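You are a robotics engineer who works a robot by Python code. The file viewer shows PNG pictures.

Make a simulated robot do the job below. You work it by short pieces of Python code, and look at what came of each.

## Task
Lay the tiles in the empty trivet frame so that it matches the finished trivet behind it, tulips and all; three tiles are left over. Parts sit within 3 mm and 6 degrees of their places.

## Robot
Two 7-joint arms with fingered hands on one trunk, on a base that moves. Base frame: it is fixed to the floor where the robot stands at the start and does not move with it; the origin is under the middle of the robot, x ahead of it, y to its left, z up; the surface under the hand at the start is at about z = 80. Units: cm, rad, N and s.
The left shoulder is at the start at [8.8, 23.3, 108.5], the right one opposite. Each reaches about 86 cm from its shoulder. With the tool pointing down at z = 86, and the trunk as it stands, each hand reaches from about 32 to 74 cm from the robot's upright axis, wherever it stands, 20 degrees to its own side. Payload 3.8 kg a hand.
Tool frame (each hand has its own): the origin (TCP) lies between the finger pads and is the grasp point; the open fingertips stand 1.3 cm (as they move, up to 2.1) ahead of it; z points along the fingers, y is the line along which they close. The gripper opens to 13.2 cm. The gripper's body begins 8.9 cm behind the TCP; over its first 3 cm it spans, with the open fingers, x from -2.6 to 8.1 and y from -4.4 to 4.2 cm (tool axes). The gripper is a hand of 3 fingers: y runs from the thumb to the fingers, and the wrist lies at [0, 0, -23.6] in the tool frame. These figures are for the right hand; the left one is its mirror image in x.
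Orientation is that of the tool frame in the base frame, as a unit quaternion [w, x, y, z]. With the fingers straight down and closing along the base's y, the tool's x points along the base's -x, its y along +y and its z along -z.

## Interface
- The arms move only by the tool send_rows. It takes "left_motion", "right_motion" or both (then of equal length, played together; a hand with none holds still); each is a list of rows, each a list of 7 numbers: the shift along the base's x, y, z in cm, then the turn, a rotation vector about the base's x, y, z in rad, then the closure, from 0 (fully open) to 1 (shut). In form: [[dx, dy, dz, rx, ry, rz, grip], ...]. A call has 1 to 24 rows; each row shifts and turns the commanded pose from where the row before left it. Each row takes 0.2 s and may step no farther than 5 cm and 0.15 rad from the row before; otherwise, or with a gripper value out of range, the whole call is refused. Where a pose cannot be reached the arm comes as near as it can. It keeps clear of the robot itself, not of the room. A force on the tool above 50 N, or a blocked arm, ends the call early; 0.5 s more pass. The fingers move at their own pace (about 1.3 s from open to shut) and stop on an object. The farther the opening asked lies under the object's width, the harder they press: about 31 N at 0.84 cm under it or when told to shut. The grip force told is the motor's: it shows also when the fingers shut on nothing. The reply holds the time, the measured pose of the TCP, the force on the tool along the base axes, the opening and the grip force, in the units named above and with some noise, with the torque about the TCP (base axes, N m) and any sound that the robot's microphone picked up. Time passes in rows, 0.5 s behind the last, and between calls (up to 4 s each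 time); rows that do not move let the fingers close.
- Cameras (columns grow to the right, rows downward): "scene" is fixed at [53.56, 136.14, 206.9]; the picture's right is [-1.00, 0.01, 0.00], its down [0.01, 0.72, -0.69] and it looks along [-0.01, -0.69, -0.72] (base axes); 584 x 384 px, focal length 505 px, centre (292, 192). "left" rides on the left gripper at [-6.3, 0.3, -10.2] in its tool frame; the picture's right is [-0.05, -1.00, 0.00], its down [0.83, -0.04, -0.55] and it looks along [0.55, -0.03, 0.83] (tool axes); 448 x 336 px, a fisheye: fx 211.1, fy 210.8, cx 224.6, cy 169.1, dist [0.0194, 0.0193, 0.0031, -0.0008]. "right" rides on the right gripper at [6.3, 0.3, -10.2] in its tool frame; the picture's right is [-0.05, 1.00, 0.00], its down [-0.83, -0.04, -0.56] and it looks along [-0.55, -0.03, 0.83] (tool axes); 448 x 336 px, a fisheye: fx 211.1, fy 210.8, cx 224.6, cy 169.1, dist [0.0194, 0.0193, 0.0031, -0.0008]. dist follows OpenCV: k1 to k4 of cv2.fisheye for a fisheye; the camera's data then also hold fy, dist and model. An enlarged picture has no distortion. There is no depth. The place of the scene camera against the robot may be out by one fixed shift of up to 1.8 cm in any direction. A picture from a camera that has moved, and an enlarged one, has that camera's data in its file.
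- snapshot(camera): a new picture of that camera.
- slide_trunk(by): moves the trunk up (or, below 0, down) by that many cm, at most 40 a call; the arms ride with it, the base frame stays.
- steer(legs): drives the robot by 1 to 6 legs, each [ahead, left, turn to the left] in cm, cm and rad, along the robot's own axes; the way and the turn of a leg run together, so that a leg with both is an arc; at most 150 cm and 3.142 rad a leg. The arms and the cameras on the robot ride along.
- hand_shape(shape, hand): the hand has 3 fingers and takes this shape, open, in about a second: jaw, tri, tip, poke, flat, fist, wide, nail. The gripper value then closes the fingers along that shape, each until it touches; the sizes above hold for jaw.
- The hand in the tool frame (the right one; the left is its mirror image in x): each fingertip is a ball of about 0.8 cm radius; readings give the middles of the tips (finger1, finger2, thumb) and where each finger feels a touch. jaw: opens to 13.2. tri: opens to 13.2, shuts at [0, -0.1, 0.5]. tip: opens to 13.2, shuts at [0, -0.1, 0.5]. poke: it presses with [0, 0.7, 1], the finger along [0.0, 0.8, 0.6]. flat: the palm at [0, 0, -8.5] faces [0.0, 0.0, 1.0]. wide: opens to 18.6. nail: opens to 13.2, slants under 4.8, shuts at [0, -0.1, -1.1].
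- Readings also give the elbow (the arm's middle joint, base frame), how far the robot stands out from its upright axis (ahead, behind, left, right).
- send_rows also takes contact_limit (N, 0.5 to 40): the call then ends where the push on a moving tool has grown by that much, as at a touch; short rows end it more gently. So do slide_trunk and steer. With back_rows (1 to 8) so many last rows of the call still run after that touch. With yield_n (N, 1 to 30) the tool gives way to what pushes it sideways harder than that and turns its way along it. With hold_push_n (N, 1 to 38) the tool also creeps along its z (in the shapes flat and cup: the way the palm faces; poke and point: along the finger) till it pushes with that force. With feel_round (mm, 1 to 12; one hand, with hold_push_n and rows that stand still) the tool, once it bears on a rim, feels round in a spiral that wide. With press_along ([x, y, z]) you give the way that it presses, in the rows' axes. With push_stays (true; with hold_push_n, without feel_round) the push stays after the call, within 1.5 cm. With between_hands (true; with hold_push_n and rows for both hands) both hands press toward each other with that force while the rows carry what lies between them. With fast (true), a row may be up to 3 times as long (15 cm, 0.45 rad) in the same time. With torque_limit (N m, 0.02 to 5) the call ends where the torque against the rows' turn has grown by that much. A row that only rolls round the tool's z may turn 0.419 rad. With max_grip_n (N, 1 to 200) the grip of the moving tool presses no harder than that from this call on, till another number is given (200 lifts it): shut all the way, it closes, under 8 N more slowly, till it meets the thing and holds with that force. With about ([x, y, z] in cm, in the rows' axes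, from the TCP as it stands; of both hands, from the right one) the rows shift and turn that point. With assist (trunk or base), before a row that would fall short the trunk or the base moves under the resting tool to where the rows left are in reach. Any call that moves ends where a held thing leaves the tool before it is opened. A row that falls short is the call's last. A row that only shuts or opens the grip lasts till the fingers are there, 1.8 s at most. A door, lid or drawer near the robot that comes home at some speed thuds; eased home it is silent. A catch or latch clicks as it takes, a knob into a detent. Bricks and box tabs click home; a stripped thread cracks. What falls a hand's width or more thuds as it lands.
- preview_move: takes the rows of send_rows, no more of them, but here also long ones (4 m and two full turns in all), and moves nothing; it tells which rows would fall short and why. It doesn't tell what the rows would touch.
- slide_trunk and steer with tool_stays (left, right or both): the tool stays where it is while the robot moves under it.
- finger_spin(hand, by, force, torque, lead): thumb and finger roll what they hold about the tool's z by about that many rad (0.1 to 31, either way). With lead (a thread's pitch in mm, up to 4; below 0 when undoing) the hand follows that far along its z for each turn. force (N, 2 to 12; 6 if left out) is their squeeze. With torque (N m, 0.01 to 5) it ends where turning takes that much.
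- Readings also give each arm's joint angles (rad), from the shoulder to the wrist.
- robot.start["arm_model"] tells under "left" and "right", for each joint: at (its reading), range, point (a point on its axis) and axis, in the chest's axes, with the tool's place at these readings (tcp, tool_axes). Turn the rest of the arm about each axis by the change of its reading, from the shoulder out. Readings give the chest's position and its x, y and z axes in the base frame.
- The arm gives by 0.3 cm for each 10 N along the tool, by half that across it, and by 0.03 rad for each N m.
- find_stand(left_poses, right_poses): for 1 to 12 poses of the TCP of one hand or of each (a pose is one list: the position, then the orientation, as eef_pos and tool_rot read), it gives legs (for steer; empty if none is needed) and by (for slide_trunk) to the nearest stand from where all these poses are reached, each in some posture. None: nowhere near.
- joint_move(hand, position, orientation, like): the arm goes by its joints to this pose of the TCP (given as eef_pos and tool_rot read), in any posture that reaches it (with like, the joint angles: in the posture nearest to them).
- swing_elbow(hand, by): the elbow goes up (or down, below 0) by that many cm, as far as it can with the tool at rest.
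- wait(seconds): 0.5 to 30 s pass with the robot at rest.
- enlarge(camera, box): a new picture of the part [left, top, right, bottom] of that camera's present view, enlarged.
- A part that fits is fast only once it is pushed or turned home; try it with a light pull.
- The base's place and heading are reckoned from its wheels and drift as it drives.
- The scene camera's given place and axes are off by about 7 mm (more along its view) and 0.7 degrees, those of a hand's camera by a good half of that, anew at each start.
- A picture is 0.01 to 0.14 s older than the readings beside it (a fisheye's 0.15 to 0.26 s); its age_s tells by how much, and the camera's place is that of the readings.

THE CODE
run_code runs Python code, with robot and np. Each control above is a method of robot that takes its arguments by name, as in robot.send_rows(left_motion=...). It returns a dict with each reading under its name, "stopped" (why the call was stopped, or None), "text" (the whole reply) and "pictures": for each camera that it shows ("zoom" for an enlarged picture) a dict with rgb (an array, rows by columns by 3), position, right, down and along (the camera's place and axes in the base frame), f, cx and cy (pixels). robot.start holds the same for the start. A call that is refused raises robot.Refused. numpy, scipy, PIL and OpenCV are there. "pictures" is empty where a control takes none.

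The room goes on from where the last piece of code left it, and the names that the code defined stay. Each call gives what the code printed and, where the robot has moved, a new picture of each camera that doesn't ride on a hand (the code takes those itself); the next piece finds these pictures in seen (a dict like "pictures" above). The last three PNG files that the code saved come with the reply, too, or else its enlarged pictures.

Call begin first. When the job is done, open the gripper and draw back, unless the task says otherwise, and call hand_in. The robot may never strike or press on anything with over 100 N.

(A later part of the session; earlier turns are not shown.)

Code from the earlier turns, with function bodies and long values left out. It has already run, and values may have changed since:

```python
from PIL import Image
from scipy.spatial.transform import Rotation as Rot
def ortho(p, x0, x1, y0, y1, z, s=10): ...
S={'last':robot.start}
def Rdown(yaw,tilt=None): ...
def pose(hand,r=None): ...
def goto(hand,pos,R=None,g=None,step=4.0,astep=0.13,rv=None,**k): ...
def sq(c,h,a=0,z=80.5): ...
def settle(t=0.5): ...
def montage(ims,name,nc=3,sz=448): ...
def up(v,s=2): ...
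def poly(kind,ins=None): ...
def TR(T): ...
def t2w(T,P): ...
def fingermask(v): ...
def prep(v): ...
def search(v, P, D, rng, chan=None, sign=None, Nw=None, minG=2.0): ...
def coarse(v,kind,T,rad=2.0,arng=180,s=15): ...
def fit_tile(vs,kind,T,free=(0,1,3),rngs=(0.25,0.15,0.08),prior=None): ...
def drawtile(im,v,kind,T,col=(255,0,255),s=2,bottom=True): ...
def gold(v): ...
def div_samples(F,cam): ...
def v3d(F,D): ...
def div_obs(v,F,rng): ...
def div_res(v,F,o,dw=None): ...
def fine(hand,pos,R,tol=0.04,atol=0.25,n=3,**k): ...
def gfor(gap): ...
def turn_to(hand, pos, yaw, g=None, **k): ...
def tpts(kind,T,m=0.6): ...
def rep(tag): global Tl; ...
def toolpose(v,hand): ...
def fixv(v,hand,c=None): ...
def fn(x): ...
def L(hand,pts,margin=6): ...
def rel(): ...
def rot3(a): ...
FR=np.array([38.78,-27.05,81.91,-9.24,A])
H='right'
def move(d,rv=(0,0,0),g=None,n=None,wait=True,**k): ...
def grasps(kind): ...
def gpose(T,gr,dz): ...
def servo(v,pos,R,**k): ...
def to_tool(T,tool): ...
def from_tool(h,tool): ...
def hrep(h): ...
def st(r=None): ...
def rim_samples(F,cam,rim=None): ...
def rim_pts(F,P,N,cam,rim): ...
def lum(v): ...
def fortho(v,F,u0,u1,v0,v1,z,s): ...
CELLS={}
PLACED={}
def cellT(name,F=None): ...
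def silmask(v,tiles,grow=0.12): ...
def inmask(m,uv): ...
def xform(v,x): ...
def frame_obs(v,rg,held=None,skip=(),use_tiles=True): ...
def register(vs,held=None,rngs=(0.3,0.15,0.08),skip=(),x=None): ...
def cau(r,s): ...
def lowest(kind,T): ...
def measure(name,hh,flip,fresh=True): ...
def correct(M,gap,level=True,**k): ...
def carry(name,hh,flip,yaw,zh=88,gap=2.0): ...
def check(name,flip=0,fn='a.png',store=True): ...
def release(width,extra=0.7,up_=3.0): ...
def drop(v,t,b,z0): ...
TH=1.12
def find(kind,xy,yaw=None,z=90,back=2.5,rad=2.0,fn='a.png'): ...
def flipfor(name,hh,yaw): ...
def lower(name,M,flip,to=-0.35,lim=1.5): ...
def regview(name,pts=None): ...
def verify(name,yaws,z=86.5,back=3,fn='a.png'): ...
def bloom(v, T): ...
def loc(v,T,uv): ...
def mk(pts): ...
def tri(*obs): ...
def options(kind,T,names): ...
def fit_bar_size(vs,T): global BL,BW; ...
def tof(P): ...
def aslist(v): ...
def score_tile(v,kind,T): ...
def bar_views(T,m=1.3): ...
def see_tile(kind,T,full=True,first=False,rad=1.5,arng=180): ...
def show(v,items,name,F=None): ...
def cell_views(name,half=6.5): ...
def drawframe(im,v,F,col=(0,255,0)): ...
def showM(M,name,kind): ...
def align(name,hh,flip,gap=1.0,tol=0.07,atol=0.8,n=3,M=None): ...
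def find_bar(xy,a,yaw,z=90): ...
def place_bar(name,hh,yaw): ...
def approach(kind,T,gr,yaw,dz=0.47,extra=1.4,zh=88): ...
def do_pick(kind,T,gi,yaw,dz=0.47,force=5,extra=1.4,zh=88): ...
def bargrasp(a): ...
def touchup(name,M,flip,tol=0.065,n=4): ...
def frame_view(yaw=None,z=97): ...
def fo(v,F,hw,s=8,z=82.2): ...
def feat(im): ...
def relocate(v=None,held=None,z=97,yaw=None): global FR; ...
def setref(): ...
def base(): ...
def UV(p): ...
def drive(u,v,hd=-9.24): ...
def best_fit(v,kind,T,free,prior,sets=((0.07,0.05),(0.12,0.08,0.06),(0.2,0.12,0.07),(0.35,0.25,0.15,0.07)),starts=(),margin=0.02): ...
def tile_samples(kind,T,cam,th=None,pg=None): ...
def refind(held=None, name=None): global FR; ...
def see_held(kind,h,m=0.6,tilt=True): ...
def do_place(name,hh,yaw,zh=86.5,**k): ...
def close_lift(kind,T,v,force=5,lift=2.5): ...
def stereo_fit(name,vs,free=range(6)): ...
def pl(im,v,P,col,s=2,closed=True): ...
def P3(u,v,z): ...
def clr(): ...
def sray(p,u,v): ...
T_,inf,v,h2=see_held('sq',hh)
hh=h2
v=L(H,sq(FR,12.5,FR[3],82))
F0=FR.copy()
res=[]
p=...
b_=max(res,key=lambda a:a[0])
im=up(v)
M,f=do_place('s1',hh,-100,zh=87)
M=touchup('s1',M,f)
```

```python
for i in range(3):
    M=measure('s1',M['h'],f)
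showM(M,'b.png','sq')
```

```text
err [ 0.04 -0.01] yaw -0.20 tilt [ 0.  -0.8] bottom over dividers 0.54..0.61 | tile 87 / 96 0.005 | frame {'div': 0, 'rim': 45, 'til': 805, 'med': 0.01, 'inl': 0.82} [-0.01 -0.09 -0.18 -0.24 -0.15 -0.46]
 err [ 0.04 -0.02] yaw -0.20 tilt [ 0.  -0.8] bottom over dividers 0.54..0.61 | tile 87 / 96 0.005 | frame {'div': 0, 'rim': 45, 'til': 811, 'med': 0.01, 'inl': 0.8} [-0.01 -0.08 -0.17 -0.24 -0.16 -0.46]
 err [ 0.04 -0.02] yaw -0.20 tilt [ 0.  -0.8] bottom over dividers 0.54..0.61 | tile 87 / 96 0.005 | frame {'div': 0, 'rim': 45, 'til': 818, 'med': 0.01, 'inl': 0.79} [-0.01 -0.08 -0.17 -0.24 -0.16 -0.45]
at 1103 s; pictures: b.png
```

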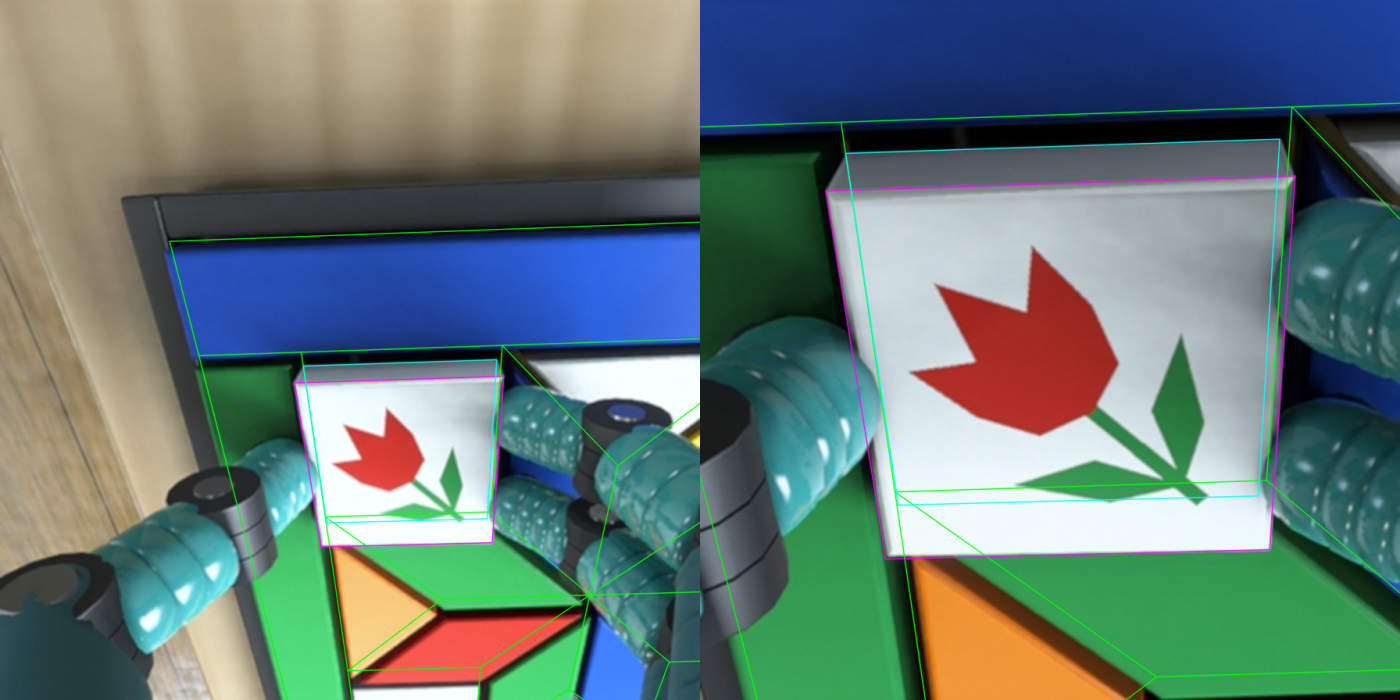

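```python
T,inf,v,h2=see_held('sq',M['h']); vs=cell_views('s1'); C=cellT('s1')
for x0 in ([0,0,0,0,0,0],[-.1,0,-.1,-.23,-.1,.03],[-.15,-.1,-.1,-.23,-.1,.03],[0,-.2,-.1,-.23,-.1,.03],[0.1,0,-.1,-.23,-.1,.03],[-.15,.05,-.1,-.23,-.1,.03]):
    x,fi=register(vs,('sq',h2),rngs=(0.15,0.08,0.08),x=x0); Tq=from_tool(h2,xform(v,x)['tool']); c=t2w(Tq,[0,0,-TH])
    print(x.round(2),fi,'err',(C[:2]-c[:2]).round(2),round((C[3]-Tq[3]+180)%360-180,2))
```

```text
[-0.02 -0.12 -0.21 -0.27 -0.13 -0.43] {'div': 0, 'rim': 46, 'til': 942, 'med': 0.009, 'inl': 0.94} err [0.05 0.02] -0.22
[-0.02 -0.12 -0.21 -0.27 -0.13 -0.43] {'div': 0, 'rim': 46, 'til': 942, 'med': 0.009, 'inl': 0.93} err [0.05 0.02] -0.22
[-0.02 -0.12 -0.21 -0.27 -0.13 -0.43] {'div': 0, 'rim': 46, 'til': 943, 'med': 0.009, 'inl': 0.93} err [0.05 0.02] -0.22
[-0.02 -0.12 -0.21 -0.27 -0.13 -0.43] {'div': 0, 'rim': 46, 'til': 941, 'med': 0.009, 'inl': 0.94} err [0.05 0.02] -0.22
[-0.02 -0.12 -0.21 -0.27 -0.13 -0.43] {'div': 0, 'rim': 46, 'til': 942, 'med': 0.009, 'inl': 0.93} err [0.05 0.02] -0.22
[-0.02 -0.12 -0.21 -0.27 -0.13 -0.43] {'div': 0, 'rim': 46, 'til': 942, 'med': 0.009, 'inl': 0.93} err [0.06 0.02] -0.23
at 1103 s; pictures: 2508_zoom.png, 2510_zoom.png, 2511_zoom.png
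```

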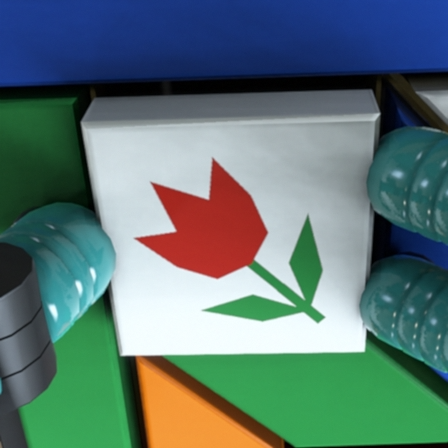

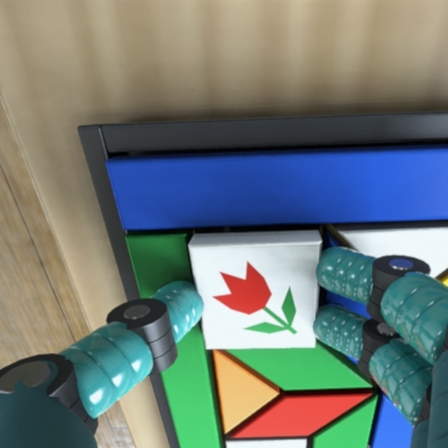

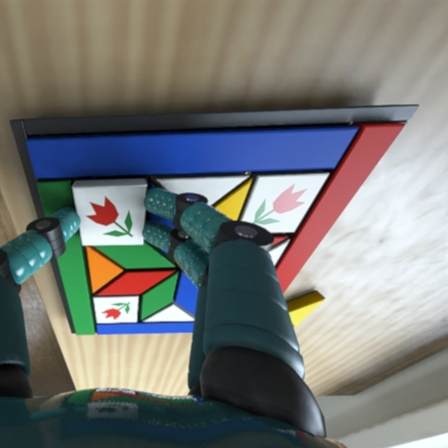

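```python
release(4.5,0.6)
vs=verify('s1',[-100,-10],back=2,fn='a.png')
print(len(PLACED))
```

```text
{'mean force': [-0.15, -0.04, 0.02], 'finger_gap': 4.91, 'grasp_force': 0.1, 'fingertips': [[1.14, 3.32, 0.51], [-1.2, 3.37, 0.55], [0.03, -3.43, 0.48]]}
s1 off [0.04 0.01 0.15] dz 0.00 med 0.740 n 198 | free: dz 0.00 tilt [ 0.1 -0.1] med 0.740
20
at 1112 s; pictures: scene, a.png
```

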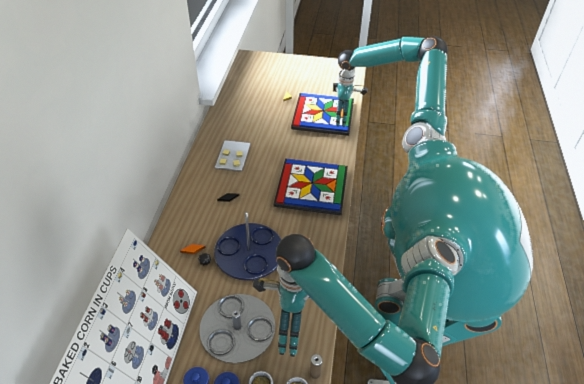

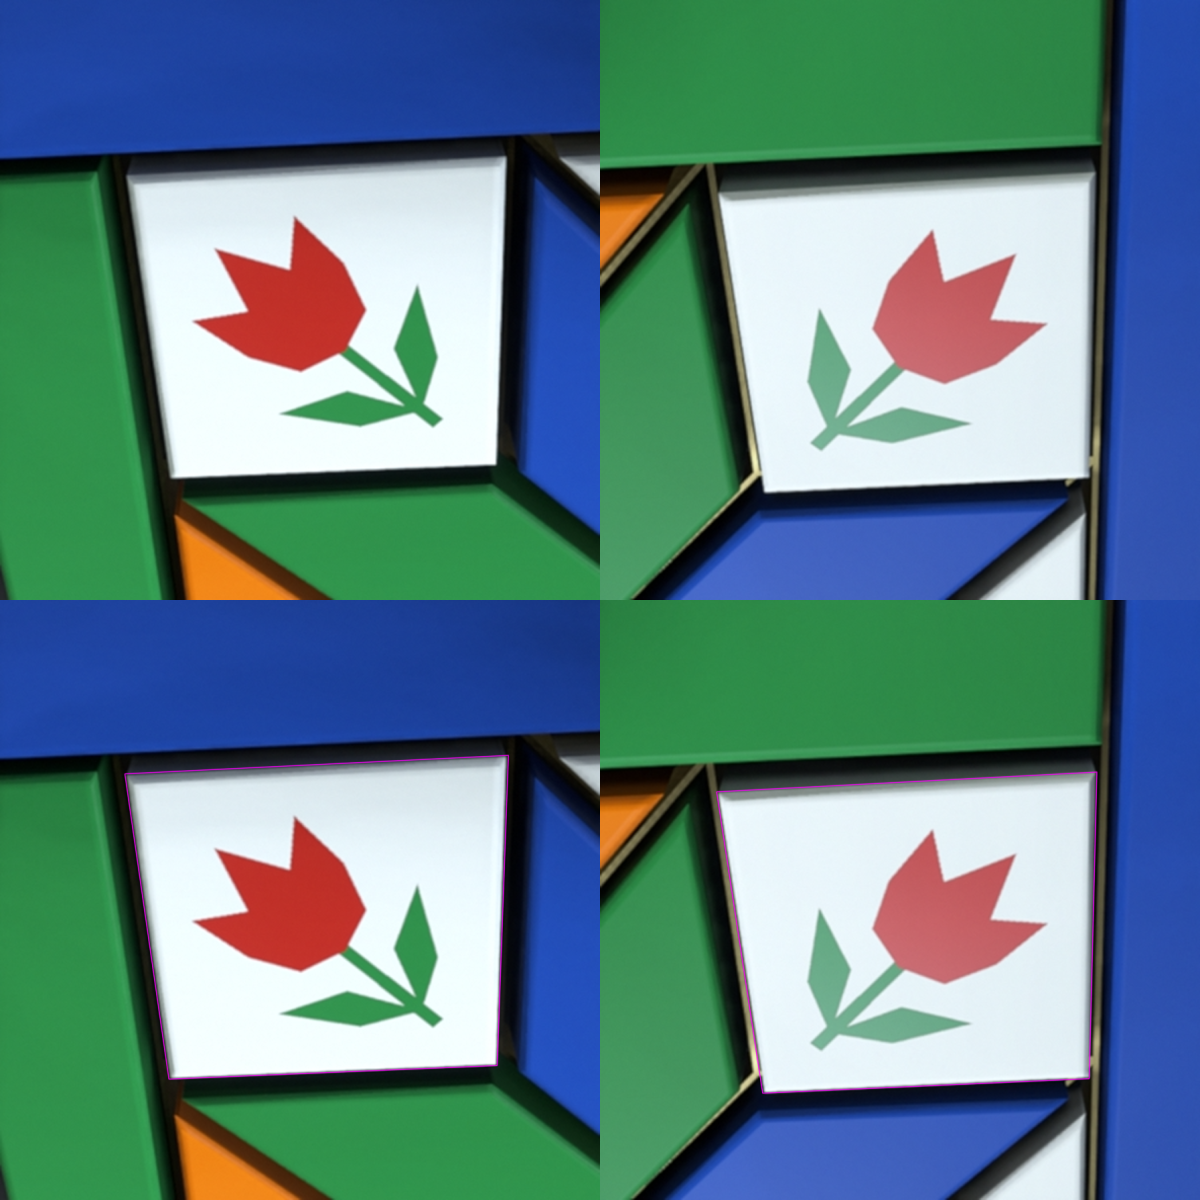

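```python
VS={n:[] for n in CELLS}; WIDE=[]
goto(H,np.r_[pose(H)[0][:2],90],step=2)
for yw in (-10,-100,-190):
    R=Rdown(yw); turn_to(H,np.r_[FR[:2],91]-R[:,0]*3.5,yw,g=0.0); settle(.8)
    v=L(H,sq(FR,12.5,FR[3],82)); x,fi=register([v]); x,fi=register([v],rngs=(0.15,0.08),x=x); print(yw,x.round(2),fi); WIDE.append(xform(v,x))
    for n in CELLS:
        if CELLS[n][0]!='bar': VS[n].append(xform(L(H,tpts(CELLS[n][0],cellT(n),0.7)),x))
ims=[]
for q in WIDE:
    a=up(q); ims.append(a)
montage(ims,'a.png',3,520)
for n in CELLS:
    vs=VS[n] if CELLS[n][0]!='bar' else WIDE
    try:
        T6,off6,dz6,med6,n6=stereo_fit(n,vs); T,off,dz,med,nn=stereo_fit(n,vs,(0,1,2,3))
        print(n,'off',off.round(2),'dz %.2f med %.2f n %d'%(dz,med,nn),'| free: dz %.2f'%dz6,'tilt',T6[4:].round(1),'med %.2f'%med6,'| before',np.round(PLACED[n],2))
    except Exception as e: print(n,'err',e)
```

```text
-10 [-0.05  0.08 -0.   -0.04 -0.05 -0.04] {'div': 0, 'rim': 108, 'til': 1083, 'med': 0.007, 'inl': 0.99}
-100 [ 0.14 -0.01 -0.01 -0.11 -0.03  0.02] {'div': 0, 'rim': 103, 'til': 1073, 'med': 0.006, 'inl': 0.97}
-190 [-0.01 -0.07 -0.02 -0.1   0.02  0.02] {'div': 0, 'rim': 121, 'til': 1059, 'med': 0.009, 'inl': 0.98}
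d0 off [-0.03 -0.04 -0.61] dz -0.06 med 0.55 n 126 | free: dz -0.08 tilt [-2.5 -0.7] med 0.63 | before [ 0.03 -0.03 -0.03]
d1 off [0.05 0.07 0.56] dz -0.02 med 0.68 n 134 | free: dz -0.01 tilt [0.1 1.9] med 0.70 | before [0.07 0.09 0.49]
d2 off [ 0.02 -0.01  0.06] dz -0.10 med 0.58 n 124 | free: dz -0.11 tilt [ 2.6 -2.8] med 0.69 | before [ 0.01  0.01 -0.16]
d3 off [-0.06  0.    0.98] dz -0.13 med 0.61 n 122 | free: dz -0.02 tilt [ 0.8 -3.1] med 0.70 | before [-0.04  0.01  0.72]
d4 off [ 0.01 -0.08  0.16] dz -0.07 med 0.69 n 139 | free: dz -0.07 tilt [1.9 1. ] med 0.71 | before [ 0.03 -0.07  0.06]
d5 off [0.08 0.04 0.23] dz -0.14 med 0.60 n 118 | free: dz -0.12 tilt [3.1 2.8] med 0.64 | before [0.07 0.09 0.31]
d6 off [-0.04  0.13  0.15] dz -0.05 med 0.63 n 146 | free: dz -0.04 tilt [0.  0.7] med 0.69 | before [-0.06  0.14  0.19]
d7 off [0.05 0.01 0.64] dz -0.08 med 0.61 n 136 | free: dz 0.01 tilt [0.8 0.5] med 0.71 | before [0.04 0.02 0.7 ]
s0 off [-0.05 -0.    0.15] dz 0.00 med 0.61 n 228 | free: dz 0.02 tilt [-0.5  0.2] med 0.61 | before [-0.04 -0.02 -0.08]
t0 off [-0.04 -0.04  0.29] dz 0.08 med 0.78 n 108 | free: dz 0.12 tilt [0.3 1.8] med 0.83 | before [-0.   -0.05  0.26]
b0 off [-0.02  0.07  0.12] dz 0.03 med 0.52 n 184 | free: dz 0.01 tilt [0.9 0.2] med 0.54 | before [0.01 0.07 0.06]
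s1 off [ 0.04 -0.01  0.44] dz -0.03 med 0.60 n 238 | free: dz 0.01 tilt [-1.  -0.5] med 0.63 | before [0.04 0.01 0.14]
t1 off [ 0.06 -0.04  0.37] dz 0.00 med 0.78 n 94 | free: dz 0.03 tilt [-2.6 -1.2] med 0.84 | before [ 0.08 -0.04 -0.3 ]
b1 off [ 0.   -0.06  0.11] dz 0.04 med 0.70 n 200 | free: dz 0.04 tilt [ 0.8 -0.1] med 0.71 | before [-0.02 -0.05 -0.06]
s2 off [ 0.05 -0.05 -0.11] dz -0.00 med 0.61 n 266 | free: dz 0.04 tilt [ 0.4 -1. ] med 0.65 | before [ 0.04 -0.04  0.07]
t2 off [ 0.07 -0.07 -0.07] dz 0.06 med 0.81 n 108 | free: dz 0.09 tilt [-0.3 -1.7] med 0.84 | before [ 0.05 -0.05 -0.11]
b2 off [-0.02 -0.01 -0.08] dz 0.01 med 0.62 n 209 | free: dz -0.00 tilt [-0.1  1.2] med 0.69 | before [-0.02 -0.04 -0.13]
s3 off [ 0.02  0.02 -0.57] dz -0.00 med 0.61 n 261 | free: dz 0.02 tilt [0.4 0.3] med 0.61 | before [ 0.02  0.02 -0.37]
t3 off [ 0.05 -0.01 -0.45] dz -0.07 med 0.81 n 122 | free: dz -0.06 tilt [ 0.3 -0. ] med 0.80 | before [ 0.05  0.   -0.39]
b3 off [0.02 0.02 0.08] dz 0.01 med 0.64 n 198 | free: dz 0.01 tilt [-0.  0.] med 0.64 | before [0.04 0.02 0.17]
at 1123 s; pictures: scene, a.png
```

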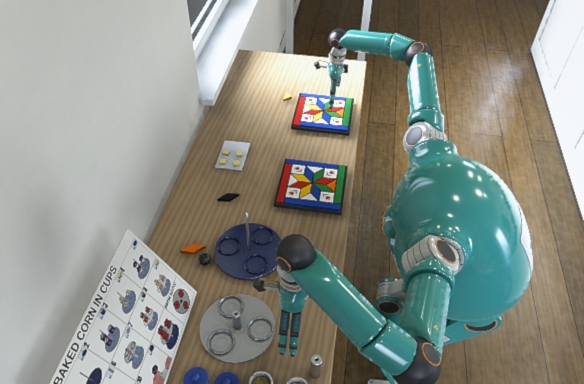

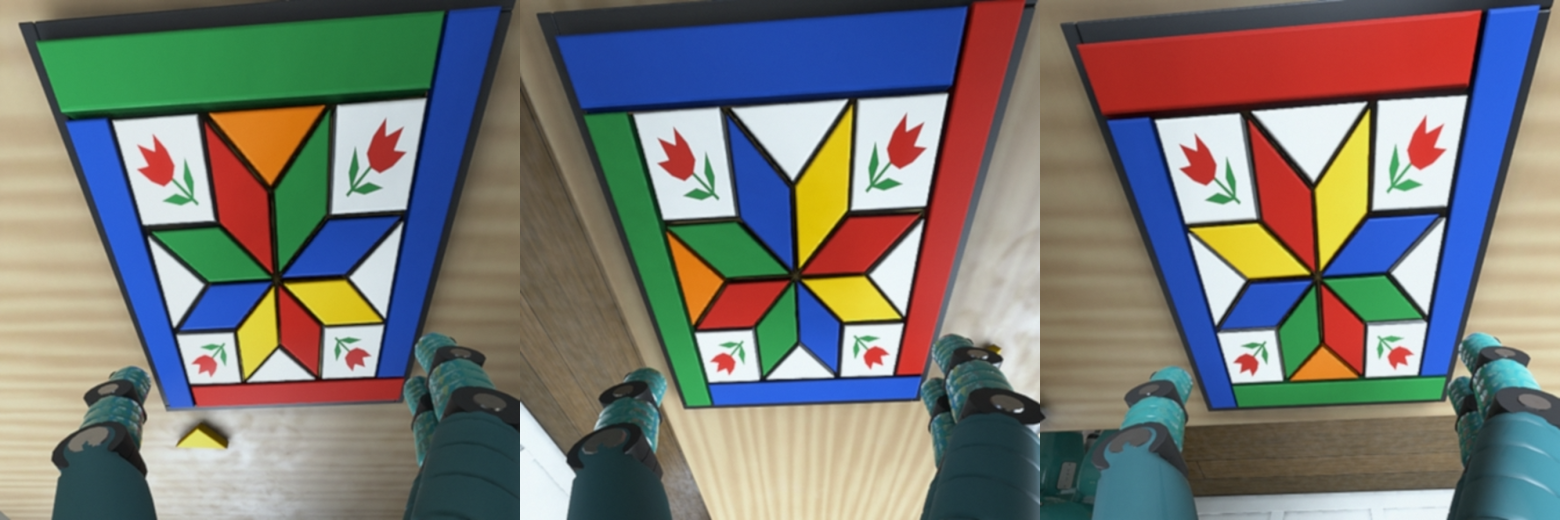

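```python
turn_to(H,np.r_[FR[:2],98]-Rdown(-10)[:,0]*4,-10); settle(.8)
vA=L(H,sq(FR,13.5,FR[3],82))
FB=FR.copy(); FB[:2]=[45,12]
goto(H,np.r_[FB[:2],98]-Rdown(-10)[:,0]*4,Rdown(-10)); settle(.8); print(clr())
vB=L(H,sq(FB,14.5,FB[3],82))
a=ortho(vB,FB[0]-15,FB[0]+15,FB[1]-15,FB[1]+15,82.6,24); b=ortho(vA,FR[0]-15,FR[0]+15,FR[1]-15,FR[1]+15,82.6,24)
Image.fromarray(np.hstack([np.asarray(a),np.asarray(b)]).astype(np.uint8)).save('a.png')
```

```text
tcp [46.4 19.2] z 98.1 elbow [28.7 -3. ] z 112.8 forearm-pole top 40.7
at 1134 s; pictures: scene, a.png
```

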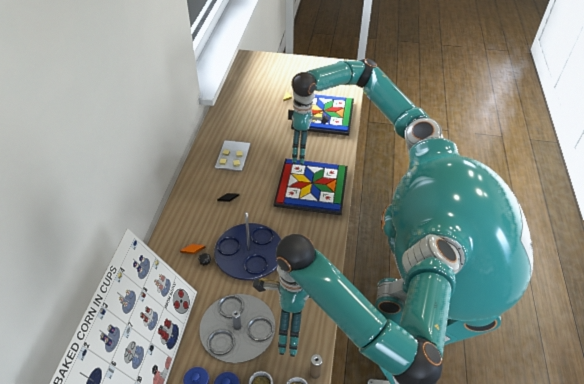

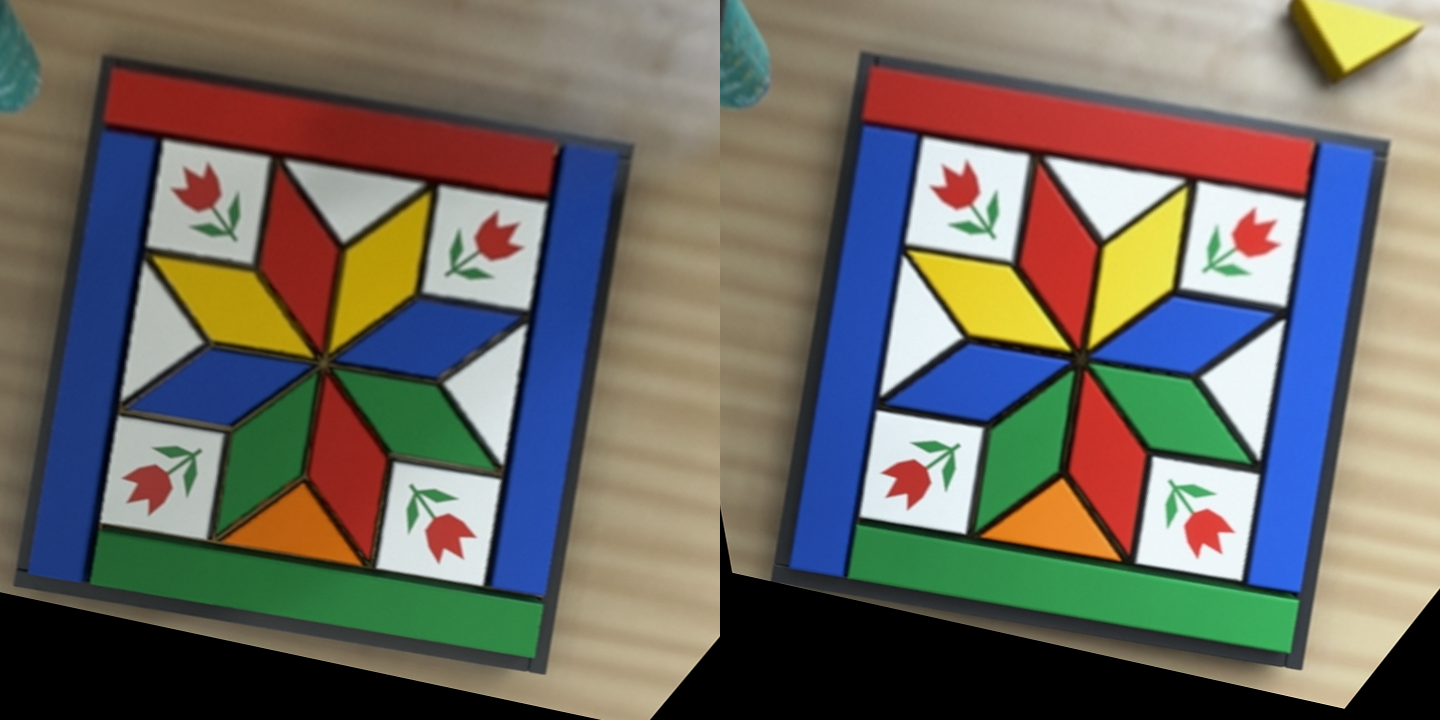

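```python
goto(H,P3(33,3,101),Rdown(-10),g=0.0); settle(.8)
print(st(),pose(H)[0],S['last']['left_eef_pos'],S['last']['left_finger_gap'])
now=robot.snapshot(camera='scene')['pictures']['scene']; s0=robot.start['pictures']['scene']
a=Image.fromarray(np.asarray(s0['rgb']).astype(np.uint8)).crop((100,40,400,384)).resize((750,860),Image.LANCZOS)
b=Image.fromarray(np.asarray(now['rgb']).astype(np.uint8)).crop((100,40,400,384)).resize((750,860),Image.LANCZOS)
Image.fromarray(np.hstack([np.asarray(a),np.asarray(b)])).save('a.png')
```

```text
goto err [ 0.11 -0.01  0.37] 0.33
{'mean force': [-0.08, -0.08, -0.16], 'finger_gap': 13.19, 'grasp_force': 0.0, 'fingertips': [[1.19, 7.42, 0.59], [-1.14, 7.4, 0.46], [0.03, -7.5, 0.38]]} [ 32.94  -2.32 100.67] [52.52, 80.36, 108.21] 13.19
at 1136 s; pictures: scene, a.png
```

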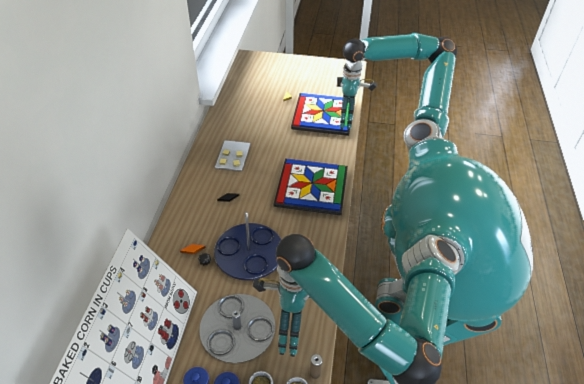

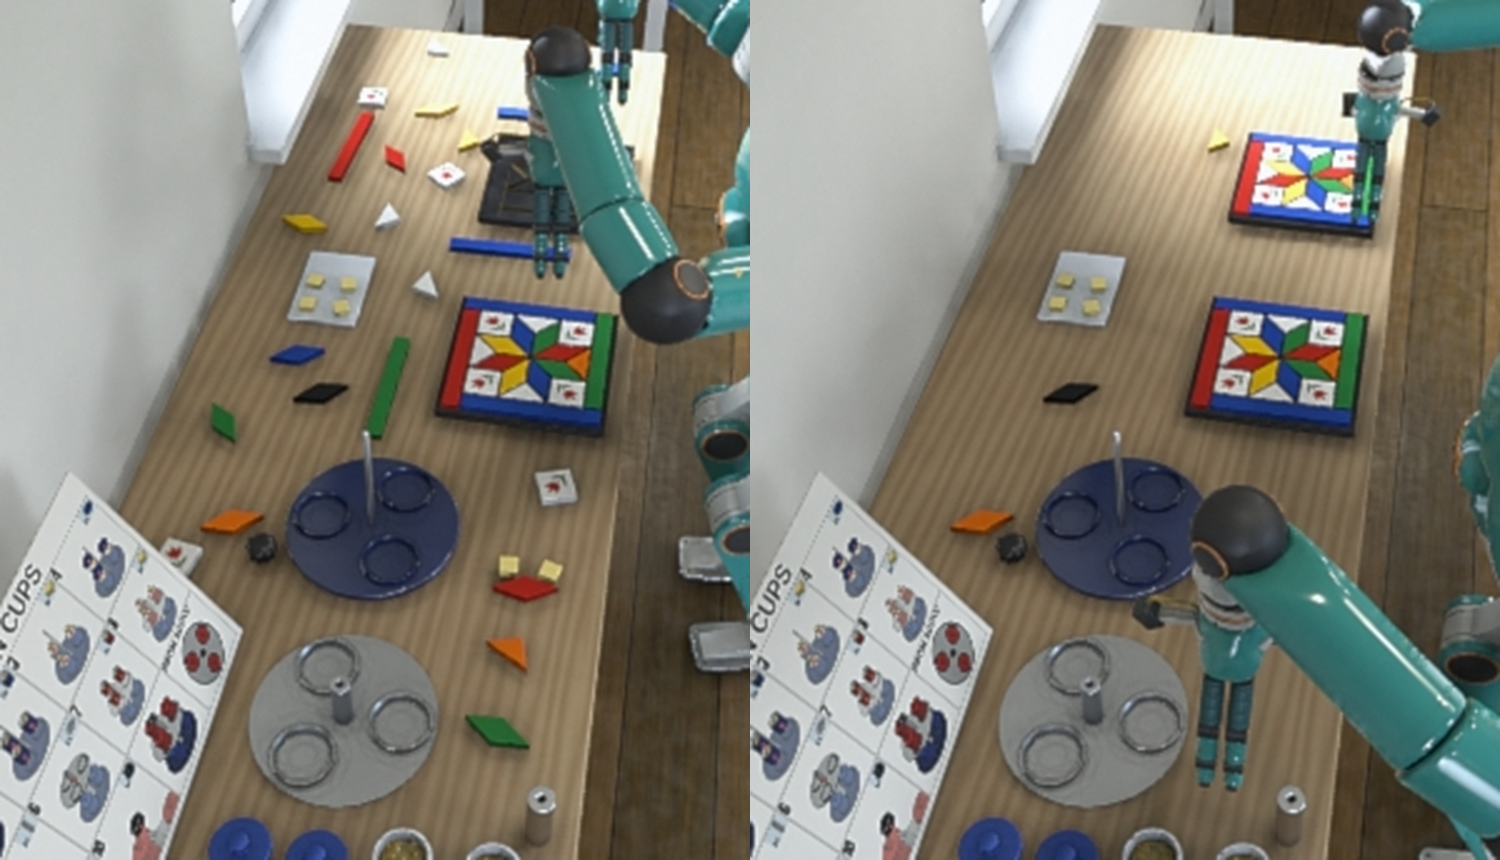

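Request:
hand_in()

```text
Handed in.
```

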